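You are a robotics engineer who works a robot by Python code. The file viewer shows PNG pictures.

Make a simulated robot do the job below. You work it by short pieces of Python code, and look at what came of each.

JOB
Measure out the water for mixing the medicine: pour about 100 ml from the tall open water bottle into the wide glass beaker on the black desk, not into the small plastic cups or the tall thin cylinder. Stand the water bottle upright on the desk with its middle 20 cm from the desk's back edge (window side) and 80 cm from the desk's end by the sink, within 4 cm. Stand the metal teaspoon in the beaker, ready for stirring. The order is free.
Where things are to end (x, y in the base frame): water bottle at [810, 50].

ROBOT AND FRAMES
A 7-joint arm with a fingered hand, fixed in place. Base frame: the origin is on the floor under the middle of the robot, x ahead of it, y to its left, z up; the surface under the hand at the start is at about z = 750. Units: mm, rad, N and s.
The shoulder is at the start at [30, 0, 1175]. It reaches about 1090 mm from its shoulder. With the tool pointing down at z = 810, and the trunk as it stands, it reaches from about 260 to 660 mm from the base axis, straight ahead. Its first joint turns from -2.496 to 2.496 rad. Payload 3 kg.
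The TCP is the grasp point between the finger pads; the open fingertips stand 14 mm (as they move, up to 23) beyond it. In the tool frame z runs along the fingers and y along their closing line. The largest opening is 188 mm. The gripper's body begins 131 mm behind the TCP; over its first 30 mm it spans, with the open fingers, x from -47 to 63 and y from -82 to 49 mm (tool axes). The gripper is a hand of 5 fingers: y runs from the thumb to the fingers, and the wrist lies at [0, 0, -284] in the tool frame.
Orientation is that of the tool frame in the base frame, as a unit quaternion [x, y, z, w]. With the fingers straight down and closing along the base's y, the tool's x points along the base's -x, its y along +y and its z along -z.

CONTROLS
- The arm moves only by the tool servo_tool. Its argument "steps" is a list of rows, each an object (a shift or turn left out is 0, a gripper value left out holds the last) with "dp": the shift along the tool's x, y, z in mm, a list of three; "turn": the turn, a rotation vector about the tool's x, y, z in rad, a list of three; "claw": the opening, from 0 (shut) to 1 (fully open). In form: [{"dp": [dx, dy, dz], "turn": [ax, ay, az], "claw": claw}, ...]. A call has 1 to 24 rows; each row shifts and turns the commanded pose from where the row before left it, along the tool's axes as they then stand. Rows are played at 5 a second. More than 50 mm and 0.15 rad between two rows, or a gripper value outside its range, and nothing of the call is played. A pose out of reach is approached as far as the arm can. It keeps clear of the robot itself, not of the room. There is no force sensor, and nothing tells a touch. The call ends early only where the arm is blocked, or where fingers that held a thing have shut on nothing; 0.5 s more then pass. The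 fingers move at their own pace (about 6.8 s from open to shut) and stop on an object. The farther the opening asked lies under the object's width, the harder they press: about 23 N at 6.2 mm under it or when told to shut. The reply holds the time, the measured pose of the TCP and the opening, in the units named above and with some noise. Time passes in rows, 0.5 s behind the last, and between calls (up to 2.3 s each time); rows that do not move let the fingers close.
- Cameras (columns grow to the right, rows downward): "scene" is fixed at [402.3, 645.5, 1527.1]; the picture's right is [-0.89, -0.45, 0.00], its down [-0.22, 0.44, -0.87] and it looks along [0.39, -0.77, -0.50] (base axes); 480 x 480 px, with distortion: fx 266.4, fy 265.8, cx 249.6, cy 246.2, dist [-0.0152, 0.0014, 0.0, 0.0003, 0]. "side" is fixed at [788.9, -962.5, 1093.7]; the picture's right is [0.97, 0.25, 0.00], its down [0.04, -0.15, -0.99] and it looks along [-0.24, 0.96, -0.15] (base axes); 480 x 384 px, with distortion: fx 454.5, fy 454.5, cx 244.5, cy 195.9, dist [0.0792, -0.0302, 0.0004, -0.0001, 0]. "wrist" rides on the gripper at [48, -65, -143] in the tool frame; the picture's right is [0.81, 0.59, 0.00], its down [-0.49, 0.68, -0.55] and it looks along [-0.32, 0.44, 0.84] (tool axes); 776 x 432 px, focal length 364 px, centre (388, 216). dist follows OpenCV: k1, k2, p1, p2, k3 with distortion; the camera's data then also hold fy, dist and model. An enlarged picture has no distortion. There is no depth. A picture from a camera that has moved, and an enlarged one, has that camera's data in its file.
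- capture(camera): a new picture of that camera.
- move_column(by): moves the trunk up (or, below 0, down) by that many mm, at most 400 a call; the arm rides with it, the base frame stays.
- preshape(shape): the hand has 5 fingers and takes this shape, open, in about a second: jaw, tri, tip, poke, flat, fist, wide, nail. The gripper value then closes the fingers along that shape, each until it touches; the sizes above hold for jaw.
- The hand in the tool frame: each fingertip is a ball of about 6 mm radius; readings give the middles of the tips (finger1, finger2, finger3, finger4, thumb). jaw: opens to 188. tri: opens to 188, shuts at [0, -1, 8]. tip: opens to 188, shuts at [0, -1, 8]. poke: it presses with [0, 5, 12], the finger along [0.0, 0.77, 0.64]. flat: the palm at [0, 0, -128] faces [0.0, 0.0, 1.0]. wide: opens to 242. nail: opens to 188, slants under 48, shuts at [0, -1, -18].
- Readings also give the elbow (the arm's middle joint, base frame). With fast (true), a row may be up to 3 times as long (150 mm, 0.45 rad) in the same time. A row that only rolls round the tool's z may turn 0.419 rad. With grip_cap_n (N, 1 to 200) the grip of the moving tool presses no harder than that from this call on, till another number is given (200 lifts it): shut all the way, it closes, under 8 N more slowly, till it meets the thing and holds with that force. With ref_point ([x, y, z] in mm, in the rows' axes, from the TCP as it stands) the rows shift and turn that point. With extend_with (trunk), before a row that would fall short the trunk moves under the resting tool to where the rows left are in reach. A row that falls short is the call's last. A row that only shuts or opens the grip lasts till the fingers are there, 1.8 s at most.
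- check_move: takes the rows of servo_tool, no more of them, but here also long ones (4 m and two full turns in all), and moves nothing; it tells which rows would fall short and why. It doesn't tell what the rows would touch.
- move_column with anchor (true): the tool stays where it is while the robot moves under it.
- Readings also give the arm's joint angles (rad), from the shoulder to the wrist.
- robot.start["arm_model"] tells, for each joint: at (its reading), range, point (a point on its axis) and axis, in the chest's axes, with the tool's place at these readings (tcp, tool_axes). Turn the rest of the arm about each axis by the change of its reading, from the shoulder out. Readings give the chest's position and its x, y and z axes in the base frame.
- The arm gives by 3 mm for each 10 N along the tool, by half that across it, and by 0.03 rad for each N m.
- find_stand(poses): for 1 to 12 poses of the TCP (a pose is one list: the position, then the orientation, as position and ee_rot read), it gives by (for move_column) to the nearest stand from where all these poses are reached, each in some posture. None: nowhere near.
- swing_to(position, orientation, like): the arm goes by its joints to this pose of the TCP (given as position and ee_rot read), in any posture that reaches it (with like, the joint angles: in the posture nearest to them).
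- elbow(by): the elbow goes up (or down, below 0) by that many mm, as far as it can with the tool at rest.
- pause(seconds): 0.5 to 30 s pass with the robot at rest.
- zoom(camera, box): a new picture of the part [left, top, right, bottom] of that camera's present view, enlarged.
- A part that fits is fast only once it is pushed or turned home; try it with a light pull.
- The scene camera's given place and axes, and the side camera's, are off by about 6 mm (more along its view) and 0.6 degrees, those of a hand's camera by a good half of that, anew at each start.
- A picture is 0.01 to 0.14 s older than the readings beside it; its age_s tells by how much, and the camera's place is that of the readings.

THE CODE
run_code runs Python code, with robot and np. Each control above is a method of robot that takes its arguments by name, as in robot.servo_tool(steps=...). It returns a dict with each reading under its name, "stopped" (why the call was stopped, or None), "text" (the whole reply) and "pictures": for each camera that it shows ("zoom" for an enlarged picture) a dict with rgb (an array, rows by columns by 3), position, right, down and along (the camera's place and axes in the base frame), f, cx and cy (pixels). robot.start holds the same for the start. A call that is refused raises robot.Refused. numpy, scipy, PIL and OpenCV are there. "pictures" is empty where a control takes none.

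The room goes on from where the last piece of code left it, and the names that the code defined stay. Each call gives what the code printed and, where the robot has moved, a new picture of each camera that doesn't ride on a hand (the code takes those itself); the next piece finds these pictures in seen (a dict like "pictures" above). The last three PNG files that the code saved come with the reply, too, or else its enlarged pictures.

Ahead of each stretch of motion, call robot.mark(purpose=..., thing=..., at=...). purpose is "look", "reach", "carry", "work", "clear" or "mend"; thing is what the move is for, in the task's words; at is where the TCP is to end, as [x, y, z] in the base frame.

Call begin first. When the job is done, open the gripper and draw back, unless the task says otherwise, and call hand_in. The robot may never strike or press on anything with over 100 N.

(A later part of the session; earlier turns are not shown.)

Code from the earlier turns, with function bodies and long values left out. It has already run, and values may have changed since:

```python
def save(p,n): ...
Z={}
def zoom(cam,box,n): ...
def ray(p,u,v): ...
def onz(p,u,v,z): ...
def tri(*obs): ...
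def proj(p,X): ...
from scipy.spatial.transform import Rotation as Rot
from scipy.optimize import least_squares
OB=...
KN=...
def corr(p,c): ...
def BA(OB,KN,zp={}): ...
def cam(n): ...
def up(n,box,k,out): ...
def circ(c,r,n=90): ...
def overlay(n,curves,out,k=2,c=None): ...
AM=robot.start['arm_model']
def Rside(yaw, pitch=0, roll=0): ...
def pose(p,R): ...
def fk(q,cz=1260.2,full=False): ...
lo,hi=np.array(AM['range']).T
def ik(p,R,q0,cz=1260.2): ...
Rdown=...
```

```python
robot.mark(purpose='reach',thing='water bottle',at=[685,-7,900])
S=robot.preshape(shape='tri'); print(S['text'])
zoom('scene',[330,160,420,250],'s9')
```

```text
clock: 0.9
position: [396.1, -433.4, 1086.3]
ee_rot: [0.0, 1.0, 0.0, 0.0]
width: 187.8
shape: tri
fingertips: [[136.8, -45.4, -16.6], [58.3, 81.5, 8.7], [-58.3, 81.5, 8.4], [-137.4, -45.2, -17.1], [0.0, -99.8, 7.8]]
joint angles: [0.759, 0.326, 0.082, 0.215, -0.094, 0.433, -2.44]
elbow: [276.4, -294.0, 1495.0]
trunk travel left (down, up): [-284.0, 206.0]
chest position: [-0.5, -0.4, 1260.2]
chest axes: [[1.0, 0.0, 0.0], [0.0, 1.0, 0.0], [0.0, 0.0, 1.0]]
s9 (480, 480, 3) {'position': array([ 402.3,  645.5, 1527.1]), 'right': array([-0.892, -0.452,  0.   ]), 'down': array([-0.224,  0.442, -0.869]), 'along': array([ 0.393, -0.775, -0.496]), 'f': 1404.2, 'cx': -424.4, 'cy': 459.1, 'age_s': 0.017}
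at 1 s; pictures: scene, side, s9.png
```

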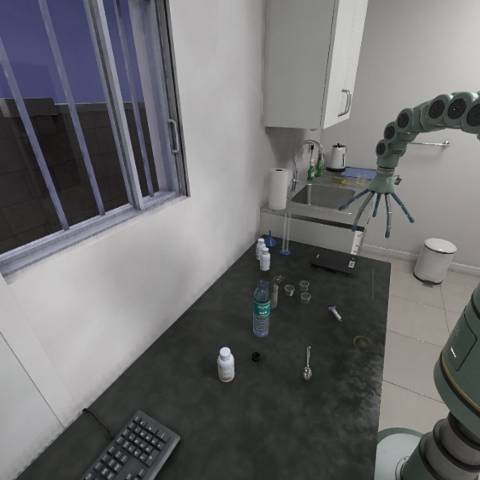

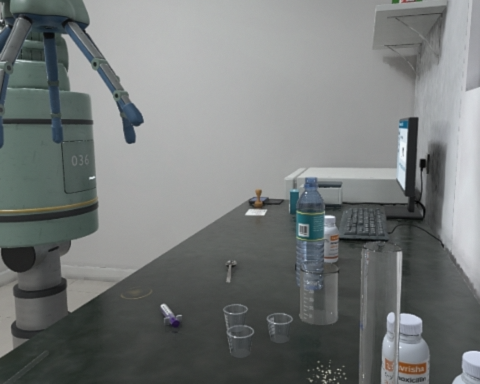

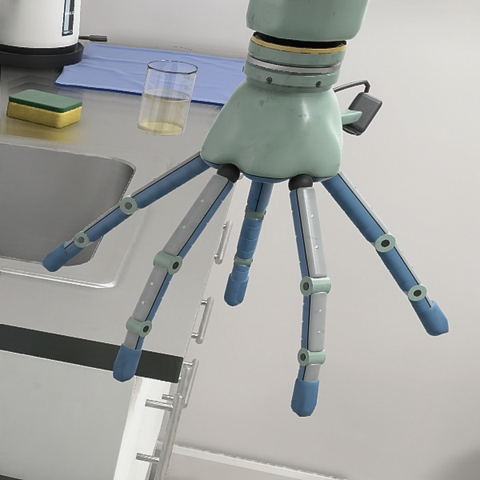

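```python
def cur(): return np.array(S['position'],float),Rot.from_quat(S['ee_rot']).as_matrix()
def Rz(a): return Rot.from_euler('z',a,degrees=True).as_matrix()
def mkrows(poses,claw=None,start=None):
    p,R=start or cur(); rows=[]
    for i,(p2,R2) in enumerate(poses):
        r={'dp':(R.T@(np.array(p2)-p)).tolist(),'turn':Rot.from_matrix(R.T@R2).as_rotvec().tolist()}
        if claw is not None: r['claw']=float(claw[i] if np.ndim(claw) else claw)
        rows.append(r);p,R=np.array(p2,float),R2
    return rows
def rowmax(rows): return max(np.linalg.norm(r['dp']) for r in rows),max(np.linalg.norm(r['turn']) for r in rows)
def show():
    print('t',S['clock'],'stopped',S['stopped'],'p',S['position'],'q',S['ee_rot'],'w',S['width'],'\n j',S['joint angles'],'chest',S['chest position'][2],'\n tips',S['fingertips'])
def play(rows,**k):
    global S
    S=robot.servo_tool(steps=rows,**k); show()
def bez(Ps,t):
    Ps=[np.array(p,float) for p in Ps]
    while len(Ps)>1: Ps=[a*(1-t)+b*t for a,b in zip(Ps,Ps[1:])]
    return Ps[0]
def ease(n,a=0.2):
    t=(np.arange(n)+.5)/n; v=np.minimum(1,np.minimum(t,1-t)/a+0.15); return np.cumsum(v)/v.sum()
def slerp(Ra,Rb,t): return Ra@Rot.from_rotvec(t*Rot.from_matrix(Ra.T@Rb).as_rotvec()).as_matrix()
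S=robot.move_column(by=-150); show()
p0,R0=cur()
path=[(bez([p0,[440,-280,950],[500,-20,940],[590,0,915]],t),Rside(0,90*(1-t))@Rz(-180*(1-t))) for t in ease(28,0.12)]
q=np.array(S['joint angles'])
for p,R in path:
    q,e=ik(p,R,q,S['chest position'][2]); tp=p+np.array(S['fingertips'])@R.T
    print(p.round(),q.round(2),round(e,1),tp[tp[:,2].argmin()].round())
rows=mkrows(path,0.62);print(rowmax(rows))
print(robot.check_move(steps=mkrows(path[1::2]))['text'])
```

```text
t 3.2 stopped None p [396.1, -432.9, 934.6] q [0.001, 1.0, 0.0, 0.0] w 187.6 
 j [0.789, 0.326, 0.061, 0.216, -0.07, 0.431, -2.44] chest 1110.8 
 tips [[138.8, -45.4, -18.8], [58.3, 81.5, 8.7], [-58.3, 81.5, 8.4], [-138.3, -44.9, -19.2], [0.0, -99.8, 7.8]]
[ 398. -427.  935.] [ 0.78  0.32  0.06  0.23 -0.06  0.42 -2.4 ] 0.0 [ 343. -344.  925.]
[ 401. -416.  936.] [ 0.78  0.31  0.07  0.25 -0.05  0.39 -2.34] 0.0 [ 352. -329.  925.]
[ 406. -399.  937.] [ 0.77  0.29  0.08  0.29 -0.02  0.35 -2.24] 0.0 [ 368. -307.  925.]
[ 411. -380.  939.] [ 0.76  0.28  0.09  0.32  0.01  0.3  -2.15] 0.0 [ 379. -474.  925.]
[ 417. -359.  940.] [ 0.76  0.27  0.11  0.35  0.06  0.26 -2.06] 0.0 [ 375. -448.  922.]
[ 423. -338.  941.] [ 0.75  0.26  0.12  0.38  0.11  0.21 -2.  ] 0.0 [ 372. -421.  917.]
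[ 429. -317.  941.] [ 0.73  0.25  0.15  0.41  0.16  0.17 -1.96] 0.0 [ 370. -392.  911.]
[ 435. -295.  942.] [ 0.71  0.25  0.19  0.44  0.2   0.12 -1.93] 0.0 [ 370. -362.  905.]
[ 441. -273.  942.] [ 0.67  0.25  0.26  0.46  0.22  0.08 -1.92] 0.0 [ 372. -331.  897.]
[ 448. -251.  942.] [ 0.62  0.25  0.35  0.49  0.21  0.03 -1.9 ] 0.0 [ 376. -299.  890.]
[ 454. -230.  942.] [ 0.57  0.26  0.44  0.5   0.16 -0.01 -1.86] 0.0 [ 382. -266.  883.]
[ 461. -208.  941.] [ 0.52  0.26  0.54  0.52  0.1  -0.05 -1.81] 0.0 [ 390. -233.  876.]
[ 468. -187.  941.] [ 0.46  0.27  0.63  0.53 -0.01 -0.07 -1.71] 0.0 [ 399. -199.  869.]
[ 476. -167.  940.] [ 0.4   0.27  0.63  0.54 -0.26 -0.11 -1.31] 0.0 [ 411. -167.  864.]
[ 483. -147.  939.] [ 0.33  0.29  0.63  0.55 -0.42 -0.15 -1.  ] 0.0 [ 424. -134.  860.]
[ 491. -127.  938.] [ 0.26  0.31  0.63  0.55 -0.54 -0.19 -0.75] 0.0 [ 438. -103.  857.]
[ 499. -109.  937.] [ 0.18  0.33  0.63  0.56 -0.63 -0.24 -0.53] 0.0 [453. -73. 855.]
[507. -92. 935.] [ 0.1   0.35  0.63  0.56 -0.7  -0.29 -0.32] 0.0 [ 437. -192.  855.]
[516. -75. 933.] [ 0.01  0.37  0.63  0.55 -0.74 -0.33 -0.11] 0.0 [ 445. -162.  839.]
[524. -60. 932.] [-0.09  0.39  0.63  0.54 -0.77 -0.37  0.1 ] 0.0 [ 456. -132.  824.]
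[533. -46. 930.] [-0.19  0.41  0.63  0.52 -0.78 -0.41  0.31] 0.0 [ 469. -103.  811.]
[543. -34. 927.] [-0.3   0.43  0.63  0.5  -0.77 -0.44  0.53] 0.0 [484. -74. 799.]
[552. -24. 925.] [-0.4   0.45  0.63  0.48 -0.74 -0.46  0.75] 0.0 [500. -46. 790.]
[562. -15. 923.] [-0.5   0.47  0.63  0.45 -0.7  -0.48  0.99] 0.0 [518. -19. 783.]
[572.  -8. 920.] [-0.61  0.49  0.63  0.42 -0.63 -0.49  1.23] 0.0 [537.   6. 778.]
[581.  -3. 918.] [-0.68  0.52  0.61  0.39 -0.53 -0.5   1.45] 0.0 [554.  26. 776.]
[587.  -1. 916.] [-0.71  0.53  0.59  0.37 -0.46 -0.5   1.59] 0.0 [565.  39. 776.]
[590.   0. 915.] [-0.72  0.54  0.57  0.37 -0.43 -0.51  1.66] 0.0 [571.  45. 777.]
(np.float64(22.75518677433227), np.float64(0.13730108688830875))
would fall short: row 7, 8, 9, 10, 11, 12, 13, 14 (row 7: joint 4 at its end (1 is at the shoulder); short by 28.0 mm and 0.175 rad; another posture of the arm reaches the last pose; with extend_with the robot looks for a place from which the rows are in reach)
fingertips at the last pose, as now bent (base frame): [[571.0, 45.0, 1053.0], [598.0, -81.0, 974.0], [598.0, -81.0, 856.0], [571.0, 45.0, 777.0], [598.0, 100.0, 915.0]]
at 3 s; pictures: scene, side
```

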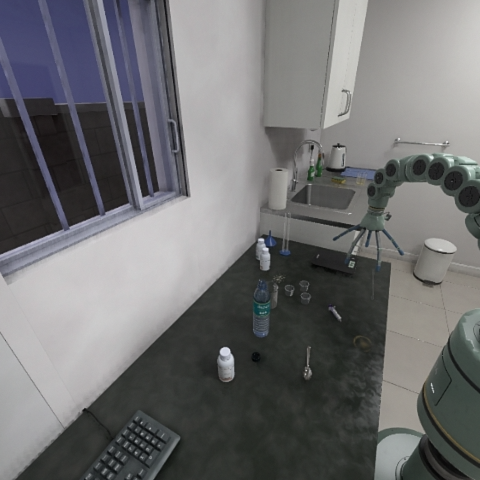

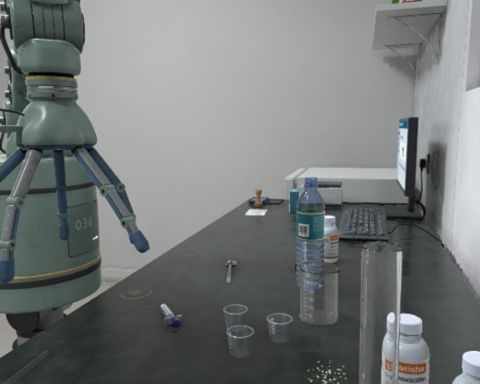

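```python
q0=np.array(S['joint angles']);cz=S['chest position'][2]
q1,e=ik(np.array([595,0,915.]),Rside(0),np.array([0,.55,0,.38,0,-.55,1.57]),cz);print(q1,e)
for t in np.linspace(0,1,11):
    p,R=fk(q0+(q1-q0)*t,cz); tp=p+np.array(S['fingertips'])@R.T; print(p.round(),tp[tp[:,2].argmin()].round())
a0=np.degrees(np.arctan2(p0[1],p0[0]-30)); r0=np.hypot(p0[1],p0[0]-30)
path=[]
for t in ease(36,0.1):
    a=a0*(1-t); r=r0+(565-r0)*t+25*np.sin(np.pi*t); z=p0[2]+(915-p0[2])*t+25*np.sin(np.pi*t)
    path.append((np.array([30+r*np.cos(np.radians(a)),r*np.sin(np.radians(a)),z]),Rside(a,90*(1-t))@Rz((-180+a0)*(1-t))))
q=q0
for p,R in path[1::2]:
    q,e=ik(p,R,q,cz); tp=p+np.array(S['fingertips'])@R.T
    print(p.round(),q.round(2),round(e,1),tp[tp[:,2].argmin()].round(), 'dbottle',np.hypot(*(tp[:,:2]-[680,-6]).T).min().round())
rows=mkrows(path,0.62);print(rowmax(rows))
print(robot.check_move(steps=mkrows(path[1::2]))['text'])
```

```text
[-0.012  0.556 -0.002  0.417  0.016 -0.588  1.574] 0.004863093963564746
[ 396. -435.  936.] [ 338. -354.  927.]
[ 456. -424.  891.] [ 427. -330.  868.]
[ 512. -401.  856.] [ 516. -304.  828.]
[ 561. -367.  831.] [ 448. -287.  781.]
[ 601. -324.  816.] [ 526. -214.  752.]
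[ 630. -275.  811.] [ 560. -289.  741.]
[ 648. -220.  816.] [ 598. -206.  730.]
[ 653. -163.  829.] [ 628. -119.  743.]
[ 646. -106.  851.] [ 577. -163.  734.]
[626. -51. 880.] [584. -60. 740.]
[595.  -0. 915.] [576.  45. 777.]
[ 407. -426.  936.] [ 0.77  0.32  0.06  0.24 -0.07  0.4  -2.33] 0.0 [ 356. -341.  923.] dbottle 402.0
[ 430. -411.  939.] [ 0.73  0.3   0.05  0.27 -0.07  0.34 -2.1 ] 0.0 [ 395. -318.  919.] dbottle 382.0
[ 454. -392.  943.] [ 0.71  0.29  0.03  0.31 -0.05  0.28 -1.85] 0.0 [ 439. -296.  916.] dbottle 365.0
[ 477. -372.  945.] [ 0.69  0.28 -0.    0.34 -0.    0.22 -1.62] 0.0 [ 482. -276.  917.] dbottle 334.0
[ 498. -350.  948.] [ 0.67  0.27 -0.03  0.37  0.08  0.15 -1.42] 0.0 [ 374. -283.  907.] dbottle 295.0
[ 518. -327.  949.] [ 0.64  0.27 -0.05  0.39  0.19  0.09 -1.29] 0.0 [ 413. -239.  896.] dbottle 261.0
[ 536. -302.  950.] [ 0.56  0.27  0.01  0.42  0.25  0.01 -1.2 ] 0.0 [ 454. -197.  889.] dbottle 231.0
[ 552. -276.  951.] [ 0.44  0.28  0.11  0.44  0.19 -0.06 -1.06] 0.0 [ 496. -156.  887.] dbottle 206.0
[ 566. -249.  950.] [ 0.33  0.3   0.21  0.46  0.08 -0.13 -0.85] 0.0 [ 495. -262.  880.] dbottle 182.0
[ 578. -220.  948.] [ 0.22  0.31  0.3   0.47 -0.05 -0.19 -0.63] 0.0 [ 518. -217.  868.] dbottle 133.0
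[ 587. -191.  946.] [ 0.11  0.33  0.37  0.47 -0.17 -0.24 -0.39] 0.0 [ 542. -171.  859.] dbottle 92.0
[ 594. -161.  942.] [ 0.01  0.35  0.44  0.47 -0.3  -0.29 -0.14] 0.0 [ 564. -123.  855.] dbottle 64.0
[ 599. -131.  938.] [-0.1   0.37  0.49  0.47 -0.42 -0.33  0.14] 0.0 [ 518. -212.  847.] dbottle 56.0
[ 601. -101.  934.] [-0.22  0.4   0.54  0.45 -0.51 -0.38  0.44] 0.0 [ 532. -158.  818.] dbottle 64.0
[602. -70. 928.] [-0.36  0.43  0.56  0.43 -0.57 -0.42  0.77] 0.0 [ 548. -100.  795.] dbottle 75.0
[600. -40. 923.] [-0.5   0.48  0.57  0.41 -0.55 -0.46  1.13] 0.0 [563. -39. 781.] dbottle 92.0
[597. -13. 918.] [-0.62  0.52  0.55  0.38 -0.46 -0.5   1.48] 0.0 [573.  18. 776.] dbottle 109.0
[595.  -0. 915.] [-0.66  0.54  0.53  0.37 -0.4  -0.51  1.64] 0.0 [576.  45. 777.] dbottle 107.0
(np.float64(15.432161260356903), np.float64(0.12906157953790126))
would fall short: row 12, 13, 14, 15, 16, 17, 18 (row 12: joint 4 at its end (1 is at the shoulder); short by 12.0 mm and 0.087 rad; another posture of the arm reaches the last pose; with extend_with the robot looks for a place from which the rows are in reach)
fingertips at the last pose, as now bent (base frame): [[576.0, 45.0, 1053.0], [603.0, -81.0, 974.0], [603.0, -81.0, 856.0], [576.0, 45.0, 777.0], [603.0, 100.0, 915.0]]
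at 3 s; pictures: scene, side
```

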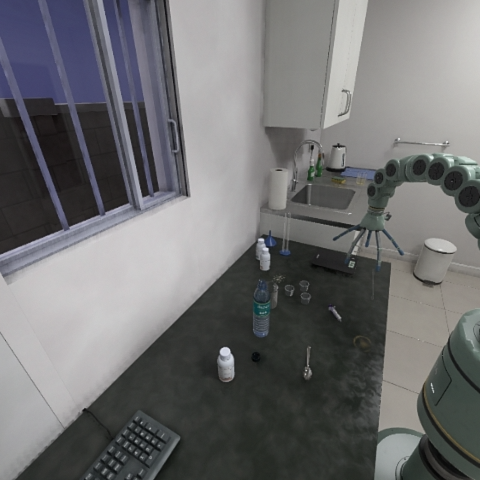

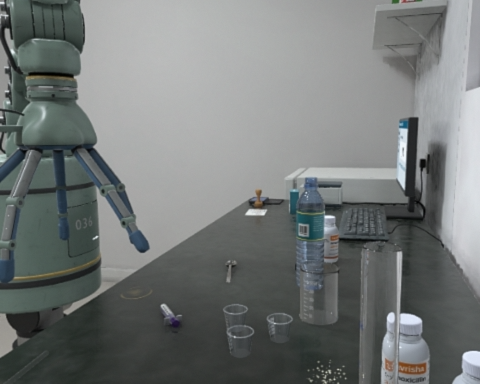

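```python
BOT=np.array([679.7,-5.8])
def mk(yaw,back=85,zb=30,rb=0,n=34):
    R1=Rside(yaw);p1=np.r_[BOT,915]-back*R1[:,2]
    a1=np.degrees(np.arctan2(p1[1],p1[0]-30)); r1=np.hypot(p1[1],p1[0]-30)
    path=[]
    for t in ease(n,0.1):
        a=a0+(a1-a0)*t; r=r0+(r1-r0)*t+rb*np.sin(np.pi*t); z=p0[2]+(915-p0[2])*t+zb*np.sin(np.pi*t)
        u=np.clip((t-0.45)/0.55,0,1); u=u*u*(2-u)
        path.append((np.array([30+r*np.cos(np.radians(a)),r*np.sin(np.radians(a)),z]),Rside(a+(yaw-a1)*u,90*(1-t))@Rz((-180+a0)*(1-t))))
    return path
for yaw in [15,25,35]:
  for rb in [10,40]:
    path=mk(yaw,rb=rb);print(yaw,rb,rowmax(mkrows(path)),robot.check_move(steps=mkrows(path[1::2]))['text'])
path=mk(25,rb=20);q=q0
for p,R in path[1::2]:
    q,e=ik(p,R,q*[1,1,.5,1,1,1,1],cz); tp=p+np.array(S['fingertips'])@R.T
    print(p.round(),q.round(2),round(e,1),tp[tp[:,2].argmin()].round(), 'dbottle',np.hypot(*(tp[:,:2]-[680,-6]).T).min().round())
```

```text
15 10 (np.float64(15.270164456286729), np.float64(0.139768207251963)) would fall short: row 11, 12, 13, 14, 15 (row 11: joint 4 at its end (1 is at the shoulder); short by 19.0 mm and 0.157 rad; another posture of the arm reaches the last pose; with extend_with the robot looks for a place from which the rows are in reach)
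fingertips at the last pose, as now bent (base frame): [[568.0, 11.0, 1053.0], [627.0, -104.0, 974.0], [627.0, -104.0, 856.0], [568.0, 11.0, 777.0], [580.0, 71.0, 915.0]]
15 40 (np.float64(15.988179800574775), np.float64(0.139768207251963)) every row is in reach
fingertips at the last pose, as now bent (base frame): [[568.0, 11.0, 1053.0], [627.0, -104.0, 974.0], [627.0, -104.0, 856.0], [568.0, 11.0, 777.0], [580.0, 71.0, 915.0]]
25 10 (np.float64(14.973577971983143), np.float64(0.1434376283824841)) would fall short: row 11, 12, 13 (row 11: joint 4 at its end (1 is at the shoulder); short by 5.0 mm and 0.035 rad; another posture of the arm reaches the last pose; with extend_with the robot looks for a place from which the rows are in reach)
fingertips at the last pose, as now bent (base frame): [[567.0, -9.0, 1053.0], [644.0, -112.0, 974.0], [644.0, -112.0, 856.0], [567.0, -9.0, 777.0], [568.0, 52.0, 915.0]]
25 40 (np.float64(15.637557181955783), np.float64(0.1434376283824841)) every row is in reach
fingertips at the last pose, as now bent (base frame): [[567.0, -9.0, 1053.0], [644.0, -112.0, 974.0], [644.0, -112.0, 856.0], [567.0, -9.0, 777.0], [568.0, 52.0, 915.0]]
35 10 (np.float64(14.776818834115824), np.float64(0.14812989132780208)) every row is in reach
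fingertips at the last pose, as now bent (base frame): [[569.0, -28.0, 1053.0], [663.0, -116.0, 974.0], [663.0, -116.0, 856.0], [569.0, -28.0, 777.0], [559.0, 32.0, 915.0]]
35 40 (np.float64(15.370937110434836), np.float64(0.14812989132780208)) every row is in reach
fingertips at the last pose, as now bent (base frame): [[569.0, -29.0, 1053.0], [664.0, -116.0, 974.0], [664.0, -116.0, 856.0], [569.0, -29.0, 777.0], [560.0, 32.0, 915.0]]
[ 407. -426.  937.] [ 0.79  0.32  0.04  0.24 -0.05  0.4  -2.32] 0.0 [ 357. -340.  924.] dbottle 402.0
[ 430. -411.  941.] [ 0.77  0.3   0.01  0.28 -0.02  0.34 -2.07] 0.0 [ 398. -318.  920.] dbottle 383.0
[ 453. -393.  945.] [ 0.75  0.28 -0.01  0.31  0.02  0.27 -1.83] 0.0 [ 443. -296.  919.] dbottle 369.0
[ 475. -373.  949.] [ 0.73  0.27 -0.04  0.35  0.08  0.2  -1.6 ] 0.0 [ 340. -321.  921.] dbottle 333.0
[ 496. -352.  952.] [ 0.7   0.26 -0.06  0.38  0.16  0.14 -1.41] 0.0 [ 378. -276.  908.] dbottle 296.0
[ 515. -330.  954.] [ 0.66  0.27 -0.04  0.41  0.27  0.06 -1.3 ] 0.0 [ 421. -233.  897.] dbottle 264.0
[ 533. -306.  955.] [ 0.55  0.27  0.06  0.43  0.27 -0.02 -1.2 ] 0.0 [ 465. -192.  892.] dbottle 238.0
[ 549. -281.  955.] [ 0.42  0.28  0.16  0.45  0.15 -0.09 -0.98] 0.0 [ 473. -300.  893.] dbottle 217.0
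[ 563. -255.  954.] [ 0.33  0.3   0.22  0.47 -0.02 -0.15 -0.67] 0.0 [ 498. -258.  878.] dbottle 173.0
[ 575. -227.  952.] [ 0.28  0.32  0.23  0.48 -0.17 -0.22 -0.32] 0.0 [ 523. -215.  867.] dbottle 130.0
[ 585. -199.  948.] [ 0.26  0.35  0.21  0.48 -0.3  -0.29  0.02] 0.0 [ 547. -170.  860.] dbottle 98.0
[ 592. -170.  943.] [ 0.26  0.39  0.17  0.48 -0.41 -0.35  0.33] 0.0 [ 566. -123.  859.] dbottle 83.0
[ 598. -141.  938.] [ 0.27  0.43  0.13  0.47 -0.5  -0.41  0.62] 0.0 [ 540. -218.  827.] dbottle 84.0
[ 601. -112.  932.] [ 0.28  0.46  0.08  0.45 -0.58 -0.45  0.9 ] 0.0 [ 557. -161.  801.] dbottle 94.0
[603. -82. 925.] [ 0.3   0.49  0.04  0.43 -0.66 -0.49  1.18] 0.0 [567. -98. 784.] dbottle 100.0
[603. -55. 918.] [ 0.32  0.52  0.01  0.39 -0.73 -0.51  1.46] 0.0 [569. -37. 777.] dbottle 112.0
[603. -42. 915.] [ 0.32  0.54 -0.    0.38 -0.76 -0.52  1.59] 0.0 [566.  -9. 777.] dbottle 112.0
at 3 s; pictures: scene, side
```

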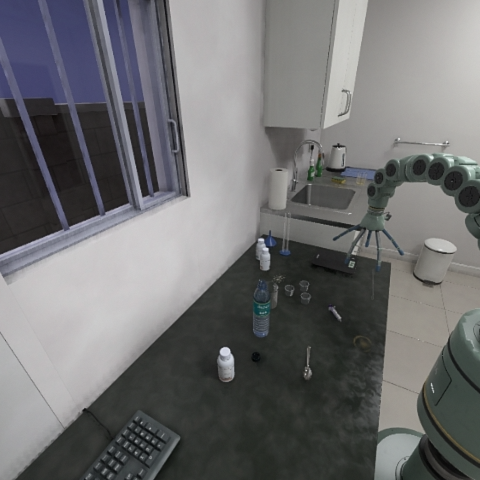

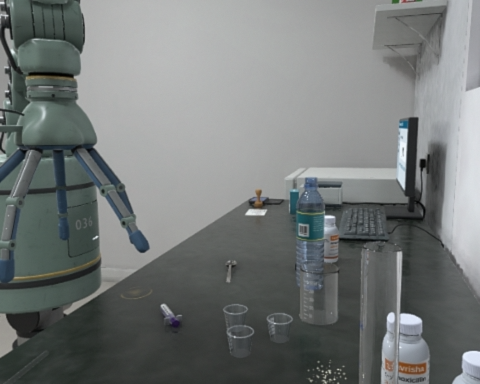

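```python
OBS={'bottle':(680,-6,30,990),'beaker':(713.6,-161.8,36,846),'cupA':(660,-262,20,788),'cupB':(610,-322,20,788),'cupC':(580,-242,20,788),'med':(703,204,26,867),'cap':(641,110,16,772),'med2':(841,-410,26,867),'cyl':(798,-589,20,1010),'syr':(450,-220,50,768)}
def handpts(tips):
    out=[]
    for t in np.array(tips,float):
        d=t[:2]/np.linalg.norm(t[:2]); b=np.r_[38*d,-128]
        if np.linalg.norm(t[:2])>120: ch=[b,t]
        else: ch=[b,np.r_[d*max(70,np.linalg.norm(t[:2])-15),-75],t-[0,0,38],t]
        for a,c in zip(ch,ch[1:]): out+=list(np.linspace(a,c,8))
    out+=[[48,-80,-143],[63,-65,-143]]+[[45*np.cos(a),45*np.sin(a),z] for a in np.arange(0,6.28,.5) for z in (-130,-200,-284)]
    return np.array(out)
def clear(path,tips,skip=()):
    H=handpts(tips);A=np.concatenate([p+H@R.T for p,R in path]);o={'desk':A[:,2].min()-752}
    for k,(x,y,r,z) in OBS.items():
        if k not in skip:o[k]=np.hypot(np.maximum(0,np.hypot(A[:,0]-x,A[:,1]-y)-r),np.maximum(0,A[:,2]-z)).min()
    return {k:round(float(v)) for k,v in o.items()}
path=mk(25,rb=40,zb=40); cl=clear(path,S['fingertips']); print(cl)
ck=robot.check_move(steps=mkrows(path[1::2]))['text'];print(ck)
if min(cl.values())>=22 and ck.startswith('every'):
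    rows=mkrows(path,0.62)
    play(rows[:17])
    if not S['stopped']:
        Z['w3']=robot.capture(camera='wrist')['pictures']['wrist'];save(Z['w3'],'w3.png')
        play(mkrows(path[17:],0.62))
        Z['w4']=robot.capture(camera='wrist')['pictures']['wrist'];save(Z['w4'],'w4.png')
```

```text
{'desk': 25, 'bottle': 39, 'beaker': 46, 'cupA': 106, 'cupB': 101, 'cupC': 45, 'med': 184, 'cap': 125, 'med2': 242, 'cyl': 240, 'syr': 81}
every row is in reach
fingertips at the last pose, as now bent (base frame): [[567.0, -9.0, 1053.0], [645.0, -112.0, 974.0], [645.0, -112.0, 856.0], [567.0, -9.0, 777.0], [568.0, 52.0, 915.0]]
t 7.2 stopped None p [574.5, -277.7, 965.5] q [0.663, 0.644, 0.126, 0.361] w 115.8 
 j [0.401, 0.182, 0.19, 0.536, 0.353, -0.129, -1.093] chest 1110.7 
 tips [[136.8, -43.4, -17.6], [38.1, 52.3, 8.3], [-37.9, 51.9, 8.8], [-136.7, -44.3, -16.4], [0.4, -64.3, 8.3]]
t 11.1 stopped None p [601.8, -39.1, 915.1] q [0.689, 0.153, 0.691, -0.156] w 115.8 
 j [0.473, 0.468, 0.319, 0.494, -1.518, -0.496, 1.3] chest 1108.5 
 tips [[136.8, -43.4, -17.6], [38.1, 52.3, 8.3], [-37.9, 51.9, 8.8], [-136.7, -44.3, -16.4], [0.4, -64.3, 8.3]]
at 11 s; pictures: scene, side, w3.png, w4.png
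```

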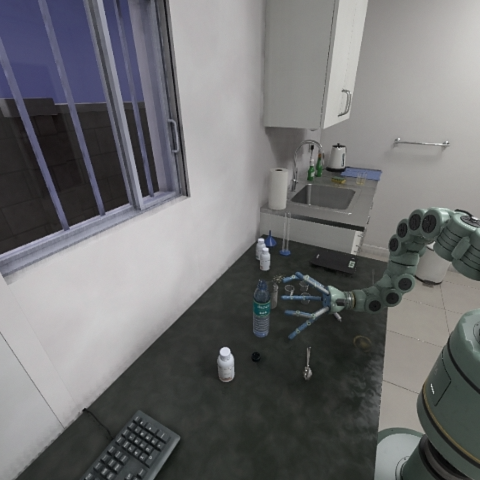

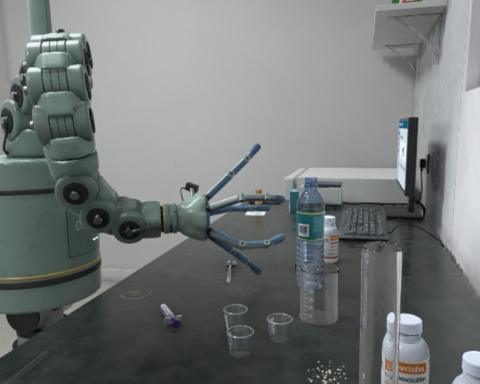

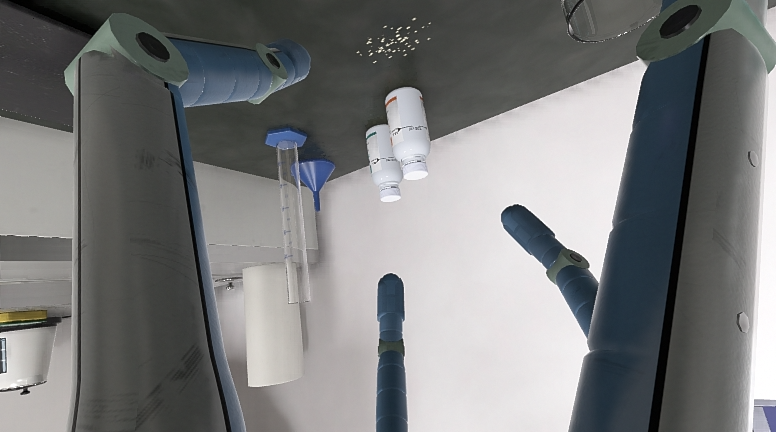

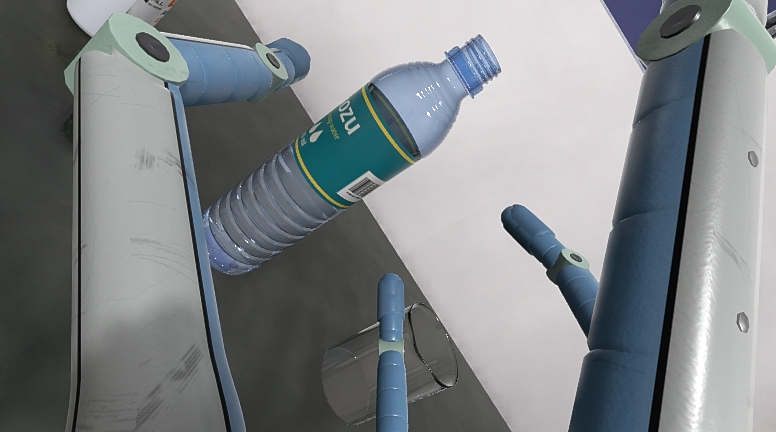

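```python
cur_=[circ([713.6,-161.8,845.8],34.5),circ([713.6,-161.8,752],34),circ([679.7,-5.8,989.9],13),circ([679.7,-5.8,760],29.5),circ([679.7,-5.8,920],29.5),circ([679.7,-5.8,860],29.5)]
p,R=cur();tp=p+np.array(S['fingertips'])@R.T
zoom('side',[215,135,345,285],'d9');zoom('scene',[245,262,335,352],'s10')
overlay('w4',cur_+[tp],'o1.png');overlay('d9',cur_+[tp],'o2.png');overlay('s10',cur_+[tp],'o3.png')
print(proj(cam('d9'),tp),proj(cam('s10'),tp),proj(cam('w4'),tp),path[-1][0])
```

```text
d9 (384, 480, 3) {'position': array([ 788.9, -962.5, 1093.7]), 'right': array([0.969, 0.247, 0.   ]), 'down': array([ 0.038, -0.149, -0.988]), 'along': array([-0.244,  0.958, -0.154]), 'f': 1167.0, 'cx': 149.2, 'cy': 156.0, 'age_s': 0.013}
s10 (480, 480, 3) {'position': array([ 402.3,  645.5, 1527.1]), 'right': array([-0.892, -0.452,  0.   ]), 'down': array([-0.224,  0.442, -0.869]), 'along': array([ 0.393, -0.775, -0.496]), 'f': 1410.8, 'cx': 25.2, 'cy': -83.8, 'age_s': 0.028}
[[184.348  32.02 ]
 [244.884 166.619]
 [245.098 263.079]
 [187.126 349.277]
 [209.153 188.163]] [[276.466  68.992]
 [205.383 105.28 ]
 [197.41  193.897]
 [237.432 404.657]
 [217.69  271.796]] [[ 745.269 -200.594]
 [ 511.545  216.323]
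 [ 388.478  281.392]
 [ 105.093  288.075]
 [ 292.894   63.158]] [602.664 -41.723 915.   ]
at 11 s; pictures: o1.png, o2.png, o3.png
```

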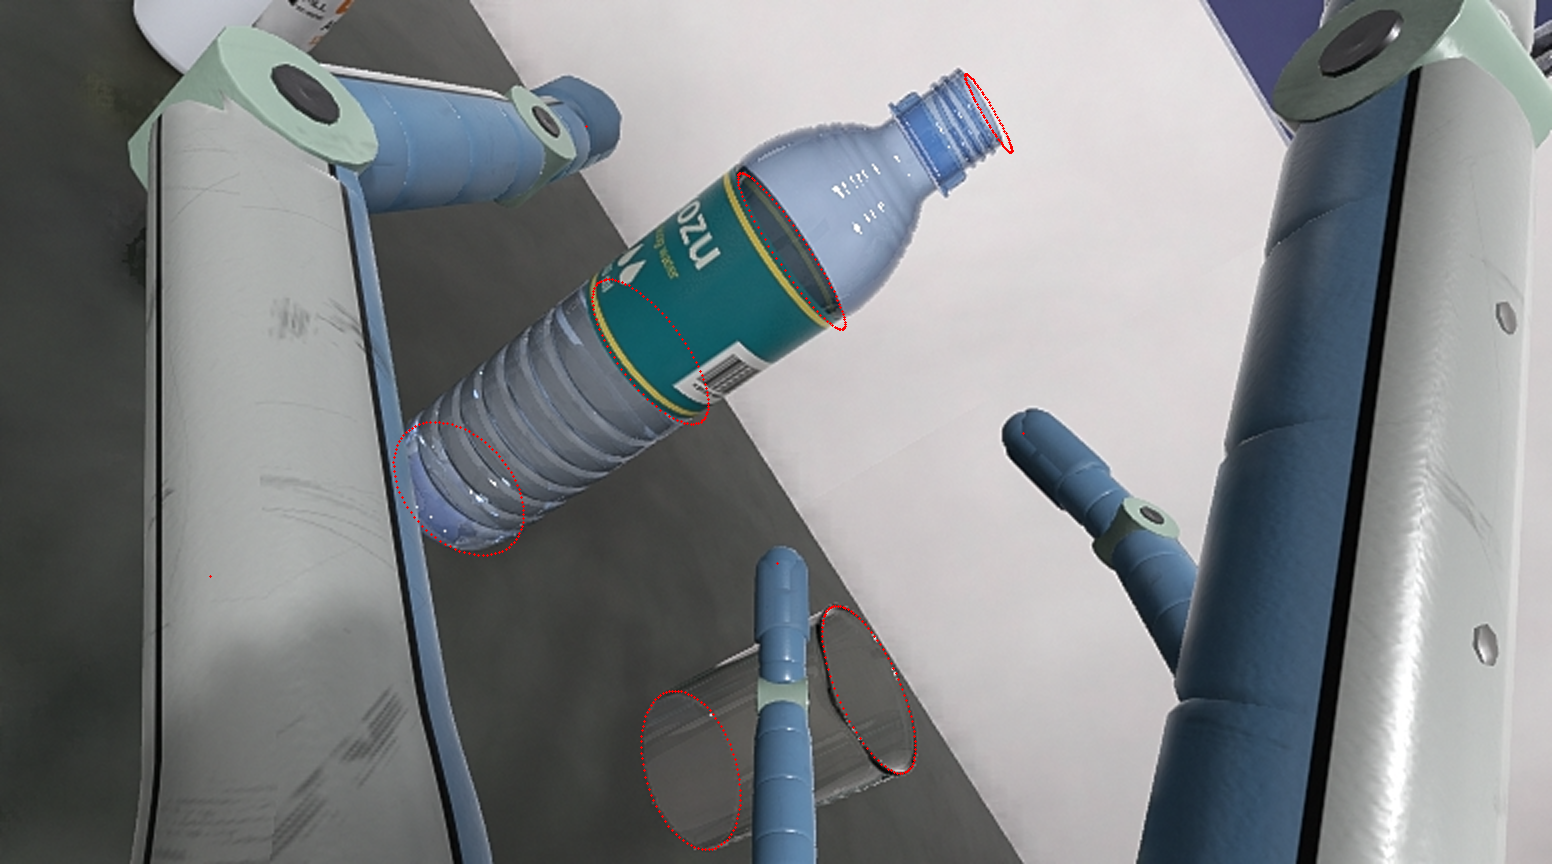

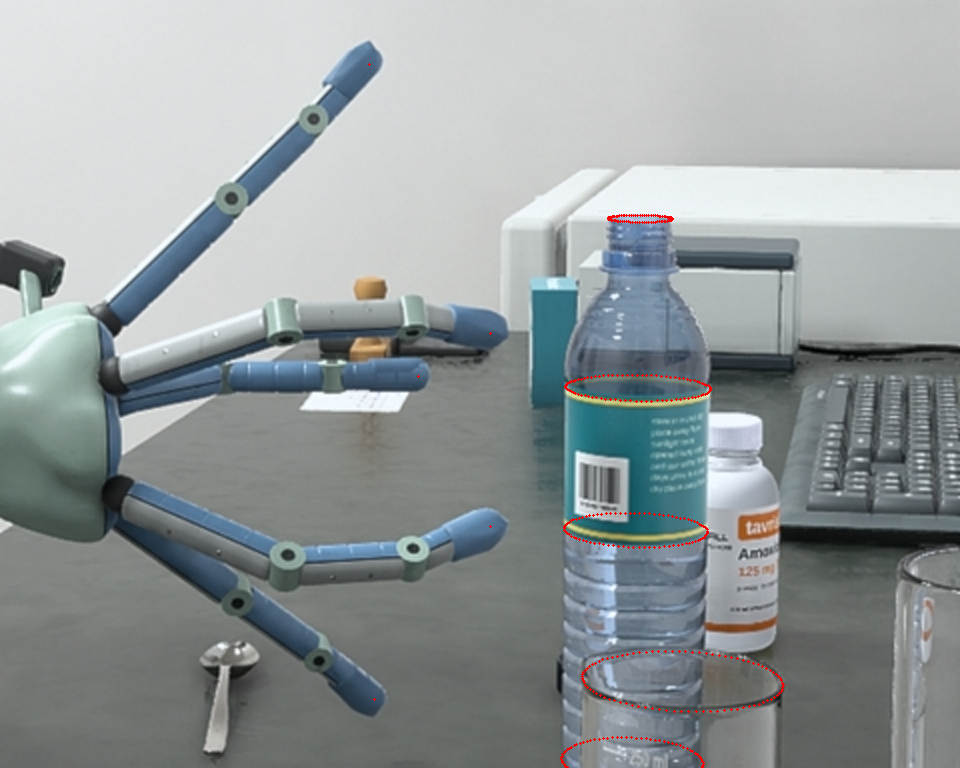

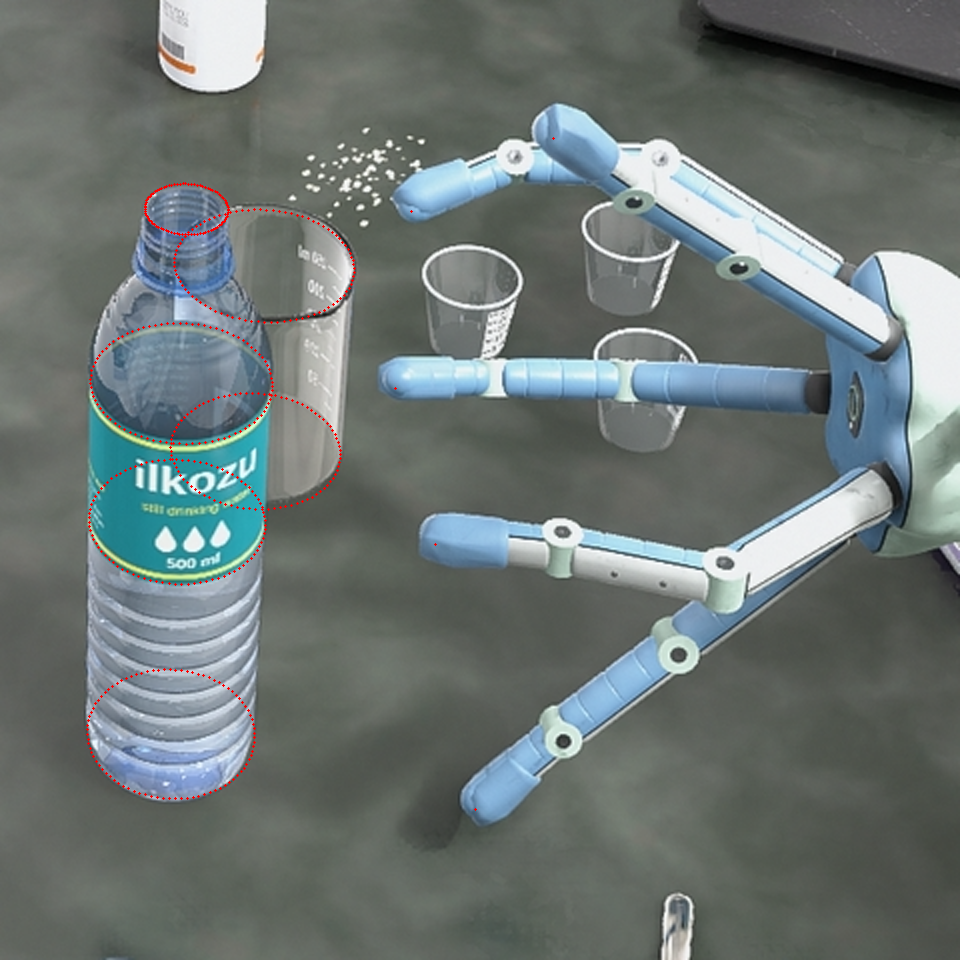

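```python
OB['mouth'].append(('w4',490.5,52.7)); OB['rim'].append(('w4',433.5,345))
OB['lab']=[('w4',394.5,122.5),('d2',196,220),('s2',204.5,192.5)]
KN+=[('s10',198,189,tp[2]),('s10',218,269,tp[4]),('s10',206,102,tp[1]),('s10',238,403,tp[3]),('d9',207,188,tp[4]),('d9',245.5,166,tp[1]),('d9',245.5,262,tp[2]),('w4',514,217,tp[1]),('w4',391,283,tp[2])]
C,P,s=BA(OB,KN)
print(C);print(s.fun.round(1))
for k in P:print(k,P[k].round(1))
```

```text
[[ 0.071  2.037 -2.719  0.001  0.004 -0.001]
 [-3.719 -3.239  7.232  0.003 -0.006  0.007]
 [-1.862 -1.058  0.134  0.001  0.001  0.003]]
[ 0.   0.5 -0.4  0.2  0.5 -0.2 -0.9 -0.8  1.   0.4 -0.7  0.8 -0.8 -0.4  0.   0.1  0.1  0.7  0.1  1.   0.3 -0.1  0.7  0.1 -1.5  1.6 -0.4  0.5  0.2
 -0.7 -0.1 -0.1  0.   0.   0.1 -0.  -0.  -0.1 -0.4  0.4 -0.   0.6  0.1 -0.2  0.2  0.2  0.3  0.  -0.2 -0.1  0.3 -0.2  0.3 -0.5  0.1  0.2 -1.3  0.3
 -0.9  1.2  0.1 -0.4  0.9  0.4  1.  -0.1 -0.3  0.3 -0.1 -0.6 -0.2 -0.5 -0.2 -0.1 -0.2  0.1  0.5 -1.1 -0.1 -1.   0.1  0.3 -1.   0.5  0.1 -0.8 -0.
 -0.3 -0.3 -0.4 -0.7 -0.3  1.3 -0.1  0.7 -0.4  0.3  0.2  0.9 -0.  -0.4  0.2 -0.2 -0.4 -0.1  1.   0.1 -0.   0.1  0.3 -0.2 -0.4  1.1 -0.2 -0.2 -0.
 -0.1  0.1 -0.2 -0.  -0.6 -0.2]
mouth [679.3  -3.  989. ]
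rim [ 712.8 -161.7  844.5]
cupA [ 659.3 -260.9  786.4]
cupB [ 609.2 -321.1  786.5]
cupC [ 579.5 -240.9  786.5]
hend [500.5 -21.9 753.6]
btip [468.6 114.2 761.6]
neck [479.5  69.1 763.4]
plunger [ 476.8 -259.   758.4]
medcap [702.8 206.4 865.3]
m100 [ 698.7 -192.7  782. ]
lab [679.3  -3.  918.9]
at 11 s; pictures: none, as the robot has not moved
```

```python
BOT=np.array([679.3,-3.0]);BK=np.array([712.8,-161.7]);OBS['bottle']=(679.3,-3,30,989);OBS['beaker']=(712.8,-161.7,35,845)
hp=[1,4,10,95,100,178,188,198,206,212,238];rp=[18,25,28.3,28.3,29,29,27,22.5,17,11.3,11]
g=np.mgrid[-30:30:.5,-30:30:1.,1:238:1.].reshape(3,-1).T+[.25,.5,.5]; g=g[np.hypot(g[:,0],g[:,1])<np.interp(g[:,2],hp,rp)]
def Vret(th):
    c,s_=np.cos(np.radians(th)),np.sin(np.radians(th)); return ((g[:,2]*c-g[:,0]*s_)<238*c-11*s_).sum()*.5/1000
print([(t,round(Vret(t))) for t in [0,40,50,60,65,70,74,77,80,82,84,86,88,90,92,95]])
Rg=Rside(25);pg=np.r_[BOT,902]-Rg@[0,-3.7,3]
LIP=np.array([87,9.3,3.]);PY=-30
def pourpose(th,h=870,back=12,yaw=None):
    yaw=PY if yaw is None else yaw
    R=Rside(yaw)@Rz(th); d=np.array([np.sin(np.radians(yaw)),-np.cos(np.radians(yaw))])
    return np.r_[BK-back*d,h]-R@LIP,R
def carry(pg,n=20,th=55):
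    p1,R1=pourpose(th,h=905,back=28)
    out=[]
    for t in ease(n,0.25):
        u=np.clip((t-.12)/.88,0,1);u=u*u*(2-u)
        out.append((bez([pg,pg+[0,0,45],p1+[-15,20,45],p1],t),Rside(25+(PY-25)*u)@Rz(th*u*u)))
    return out
def botpts():
    return np.array([[h-151,-3.7+(np.interp(h,hp,rp)+1.5)*np.cos(a),3+(np.interp(h,hp,rp)+1.5)*np.sin(a)] for h in np.linspace(0,238,40) for a in np.arange(0,6.28,.3927)])
def bclear(path):
    A=np.concatenate([p+botpts()@R.T for p,R in path]);o={'desk':A[:,2].min()-751}
    for k,(x,y,r,z) in OBS.items():
        if k!='bottle':o[k]=np.hypot(np.maximum(0,np.hypot(A[:,0]-x,A[:,1]-y)-r),np.maximum(0,A[:,2]-z)).min()
    return {k:round(float(v)) for k,v in o.items()}
cp=carry(pg);pp=[pourpose(65,890,20),pourpose(75,873),pourpose(85,868),pourpose(92,868)]
for a in cp[1::2]+pp: print(a[0].round(),bclear([a]),clear([a],S['fingertips'],['bottle'])['desk'],clear([a],S['fingertips'],['bottle'])['beaker'])
print(robot.check_move(steps=mkrows([(pg,Rg)]+cp[1::2]+pp))['text'])
```

```text
[(0, 519), (40, 515), (50, 514), (60, 504), (65, 493), (70, 475), (74, 452), (77, 425), (80, 383), (82, 340), (84, 289), (86, 236), (88, 182), (90, 130), (92, 83), (95, 32)]
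[679.  -8. 907.] {'desk': 5, 'beaker': 98, 'cupA': 210, 'cupB': 277, 'cupC': 209, 'med': 152, 'cap': 74, 'med2': 381, 'cyl': 547, 'syr': 236} 19 70
[682. -10. 916.] {'desk': 14, 'beaker': 95, 'cupA': 208, 'cupB': 276, 'cupC': 208, 'med': 154, 'cap': 77, 'med2': 378, 'cyl': 545, 'syr': 237} 27 70
[690. -15. 921.] {'desk': 19, 'beaker': 89, 'cupA': 204, 'cupB': 273, 'cupC': 207, 'med': 158, 'cap': 85, 'med2': 371, 'cyl': 539, 'syr': 240} 33 68
[701. -22. 921.] {'desk': 19, 'beaker': 82, 'cupA': 201, 'cupB': 271, 'cupC': 208, 'med': 163, 'cap': 95, 'med2': 360, 'cyl': 528, 'syr': 246} 33 62
[715. -31. 916.] {'desk': 13, 'beaker': 76, 'cupA': 201, 'cupB': 273, 'cupC': 213, 'med': 165, 'cap': 101, 'med2': 349, 'cyl': 515, 'syr': 255} 32 54
[729. -41. 907.] {'desk': 5, 'beaker': 72, 'cupA': 206, 'cupB': 277, 'cupC': 223, 'med': 160, 'cap': 105, 'med2': 333, 'cyl': 500, 'syr': 271} 30 45
[742. -51. 895.] {'desk': -1, 'beaker': 66, 'cupA': 206, 'cupB': 275, 'cupC': 228, 'med': 152, 'cap': 111, 'med2': 313, 'cyl': 479, 'syr': 286} 35 46
[754. -61. 880.] {'desk': 0, 'beaker': 54, 'cupA': 192, 'cupB': 260, 'cupC': 219, 'med': 148, 'cap': 126, 'med2': 292, 'cyl': 454, 'syr': 286} 47 35
[760. -67. 868.] {'desk': 5, 'beaker': 39, 'cupA': 177, 'cupB': 242, 'cupC': 208, 'med': 154, 'cap': 145, 'med2': 273, 'cyl': 439, 'syr': 278} 47 12
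[763. -70. 863.] {'desk': 9, 'beaker': 31, 'cupA': 169, 'cupB': 231, 'cupC': 198, 'med': 158, 'cap': 154, 'med2': 267, 'cyl': 434, 'syr': 273} 41 8
[762. -71. 862.] {'desk': 28, 'beaker': 24, 'cupA': 153, 'cupB': 216, 'cupC': 183, 'med': 155, 'cap': 158, 'med2': 259, 'cyl': 426, 'syr': 261} 41 11
[759. -75. 859.] {'desk': 47, 'beaker': 14, 'cupA': 136, 'cupB': 202, 'cupC': 168, 'med': 153, 'cap': 163, 'med2': 252, 'cyl': 419, 'syr': 247} 42 13
[760. -74. 870.] {'desk': 81, 'beaker': 17, 'cupA': 133, 'cupB': 199, 'cupC': 165, 'med': 151, 'cap': 174, 'med2': 251, 'cyl': 418, 'syr': 245} 58 22
[760. -75. 880.] {'desk': 102, 'beaker': 21, 'cupA': 133, 'cupB': 199, 'cupC': 165, 'med': 153, 'cap': 186, 'med2': 250, 'cyl': 416, 'syr': 244} 70 27
every row is in reach
fingertips at the last pose, as now bent (base frame): [[676.0, -188.0, 919.0], [749.0, -113.0, 827.0], [787.0, -47.0, 829.0], [813.0, 49.0, 928.0], [766.0, -83.0, 944.0]]
at 11 s; pictures: scene, side
```

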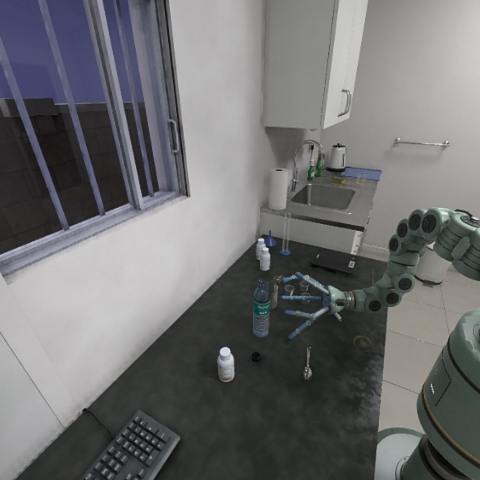

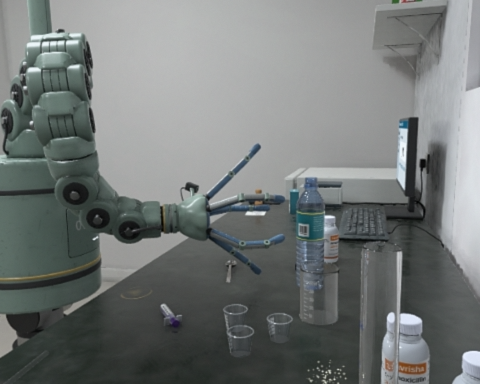

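```python
def wcap(n):
    Z[n]=robot.capture(camera='wrist')['pictures']['wrist'];save(Z[n],n+'.png')
def zoom(cam_,box,n):
    p=robot.zoom(camera=cam_,box=box)['pictures']['zoom']; Z[n]=p; save(p,n+'.png')
robot.mark(purpose='reach',thing='water bottle',at=pg.round().tolist())
p,R=cur()
ts=ease(8,.3)
play(mkrows([(p+(pg-p)*t,slerp(R,Rg,min(1,2*t))) for t in ts],0.62-0.13*ts));print(pg,Rot.from_matrix(Rg).as_quat())
wcap('w5');zoom('side',[245,135,375,295],'d10');zoom('scene',[230,255,320,345],'s11')
```

```text
t 13.2 stopped None p [678.0, -9.3, 901.2] q [0.691, 0.154, 0.69, -0.149] w 91.6 
 j [0.208, 0.482, 0.302, 0.438, -1.239, -0.51, 1.466] chest 1108.5 
 tips [[135.0, -43.7, -14.5], [31.0, 42.1, 7.1], [-30.7, 42.0, 7.7], [-137.1, -44.4, -16.9], [0.8, -52.4, 7.1]]
[678.145  -7.621 902.   ] [ 0.69   0.153  0.69  -0.153]
at 13 s; pictures: scene, side, w5.png, d10.png, s11.png
```

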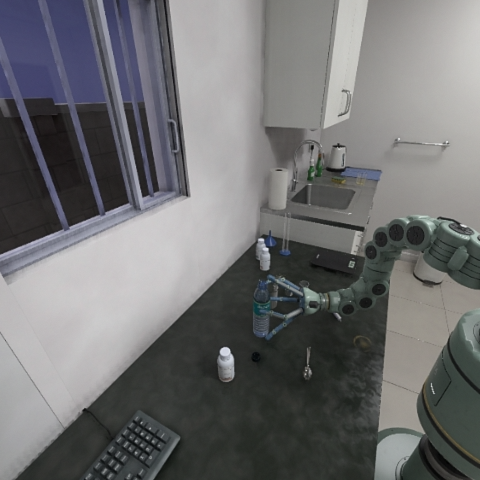

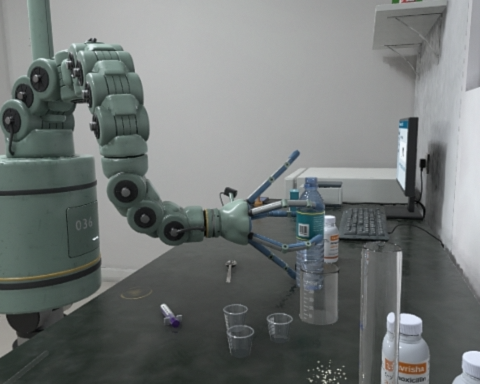

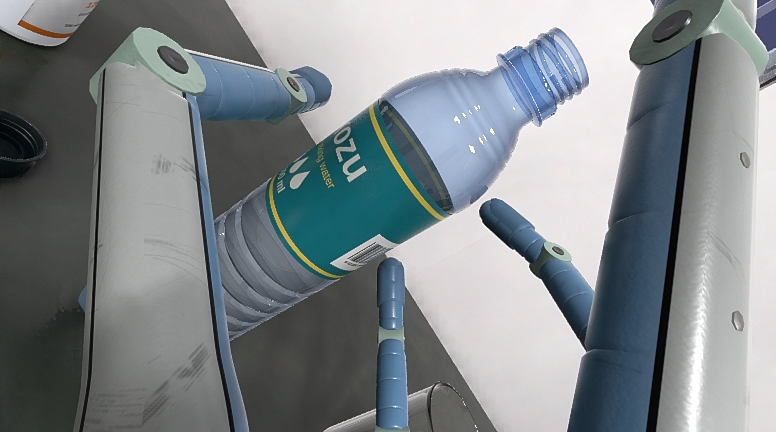

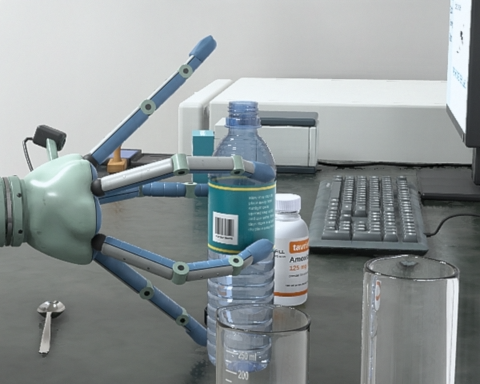

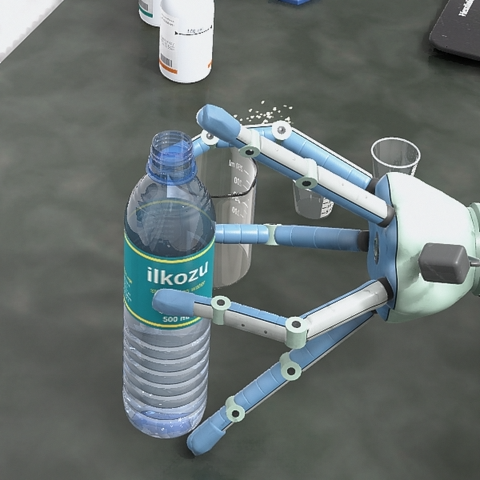

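```python
p,R=cur()
def tric(*obs):
    A=np.zeros((3,3));b=np.zeros(3);L=[]
    for n,u,v in obs:
        o,d=ray(cam(n),u,v);M=np.eye(3)-np.outer(d,d);A+=M;b+=M@o;L.append((o,M))
    x=np.linalg.solve(A,b);return x,[round(float(np.linalg.norm(M@(x-o))),1) for o,M in L]
print(proj(cam('w5'),[[679.3,-3,989],[679.3,-3,919]]))
m,e=tric(('w5',571.5,55),('d10',243,103),('s11',172,144));print(m,e,R.T@(m-p))
mt=R.T@(m-p)
if abs(mt[1]+3.7)<4 and abs(mt[2]-3)<4:
    play([{'dp':[0,float(mt[1]+3.7),float(mt[2]-3)],'claw':0.42},{'claw':0.25},{},{},{}],grip_cap_n=20)
    wcap('w6');zoom('side',[245,135,375,295],'d11');zoom('scene',[230,255,320,345],'s12')
```

```text
[[574.844  57.007]
 [416.77  159.215]]
[679.091  -1.746 988.365] [0.0, 0.1, 0.1] [87.217 -5.827  3.901]
t 15.3 stopped None p [679.5, -7.3, 902.0] q [0.691, 0.154, 0.69, -0.151] w 58.8 
 j [0.202, 0.482, 0.304, 0.44, -1.234, -0.51, 1.461] chest 1108.5 
 tips [[111.8, -35.7, 2.1], [19.8, 27.8, 6.5], [-20.0, 26.9, 7.5], [-113.8, -37.1, 0.6], [0.2, -33.7, 6.9]]
at 15 s; pictures: scene, side, w6.png, d11.png, s12.png
```

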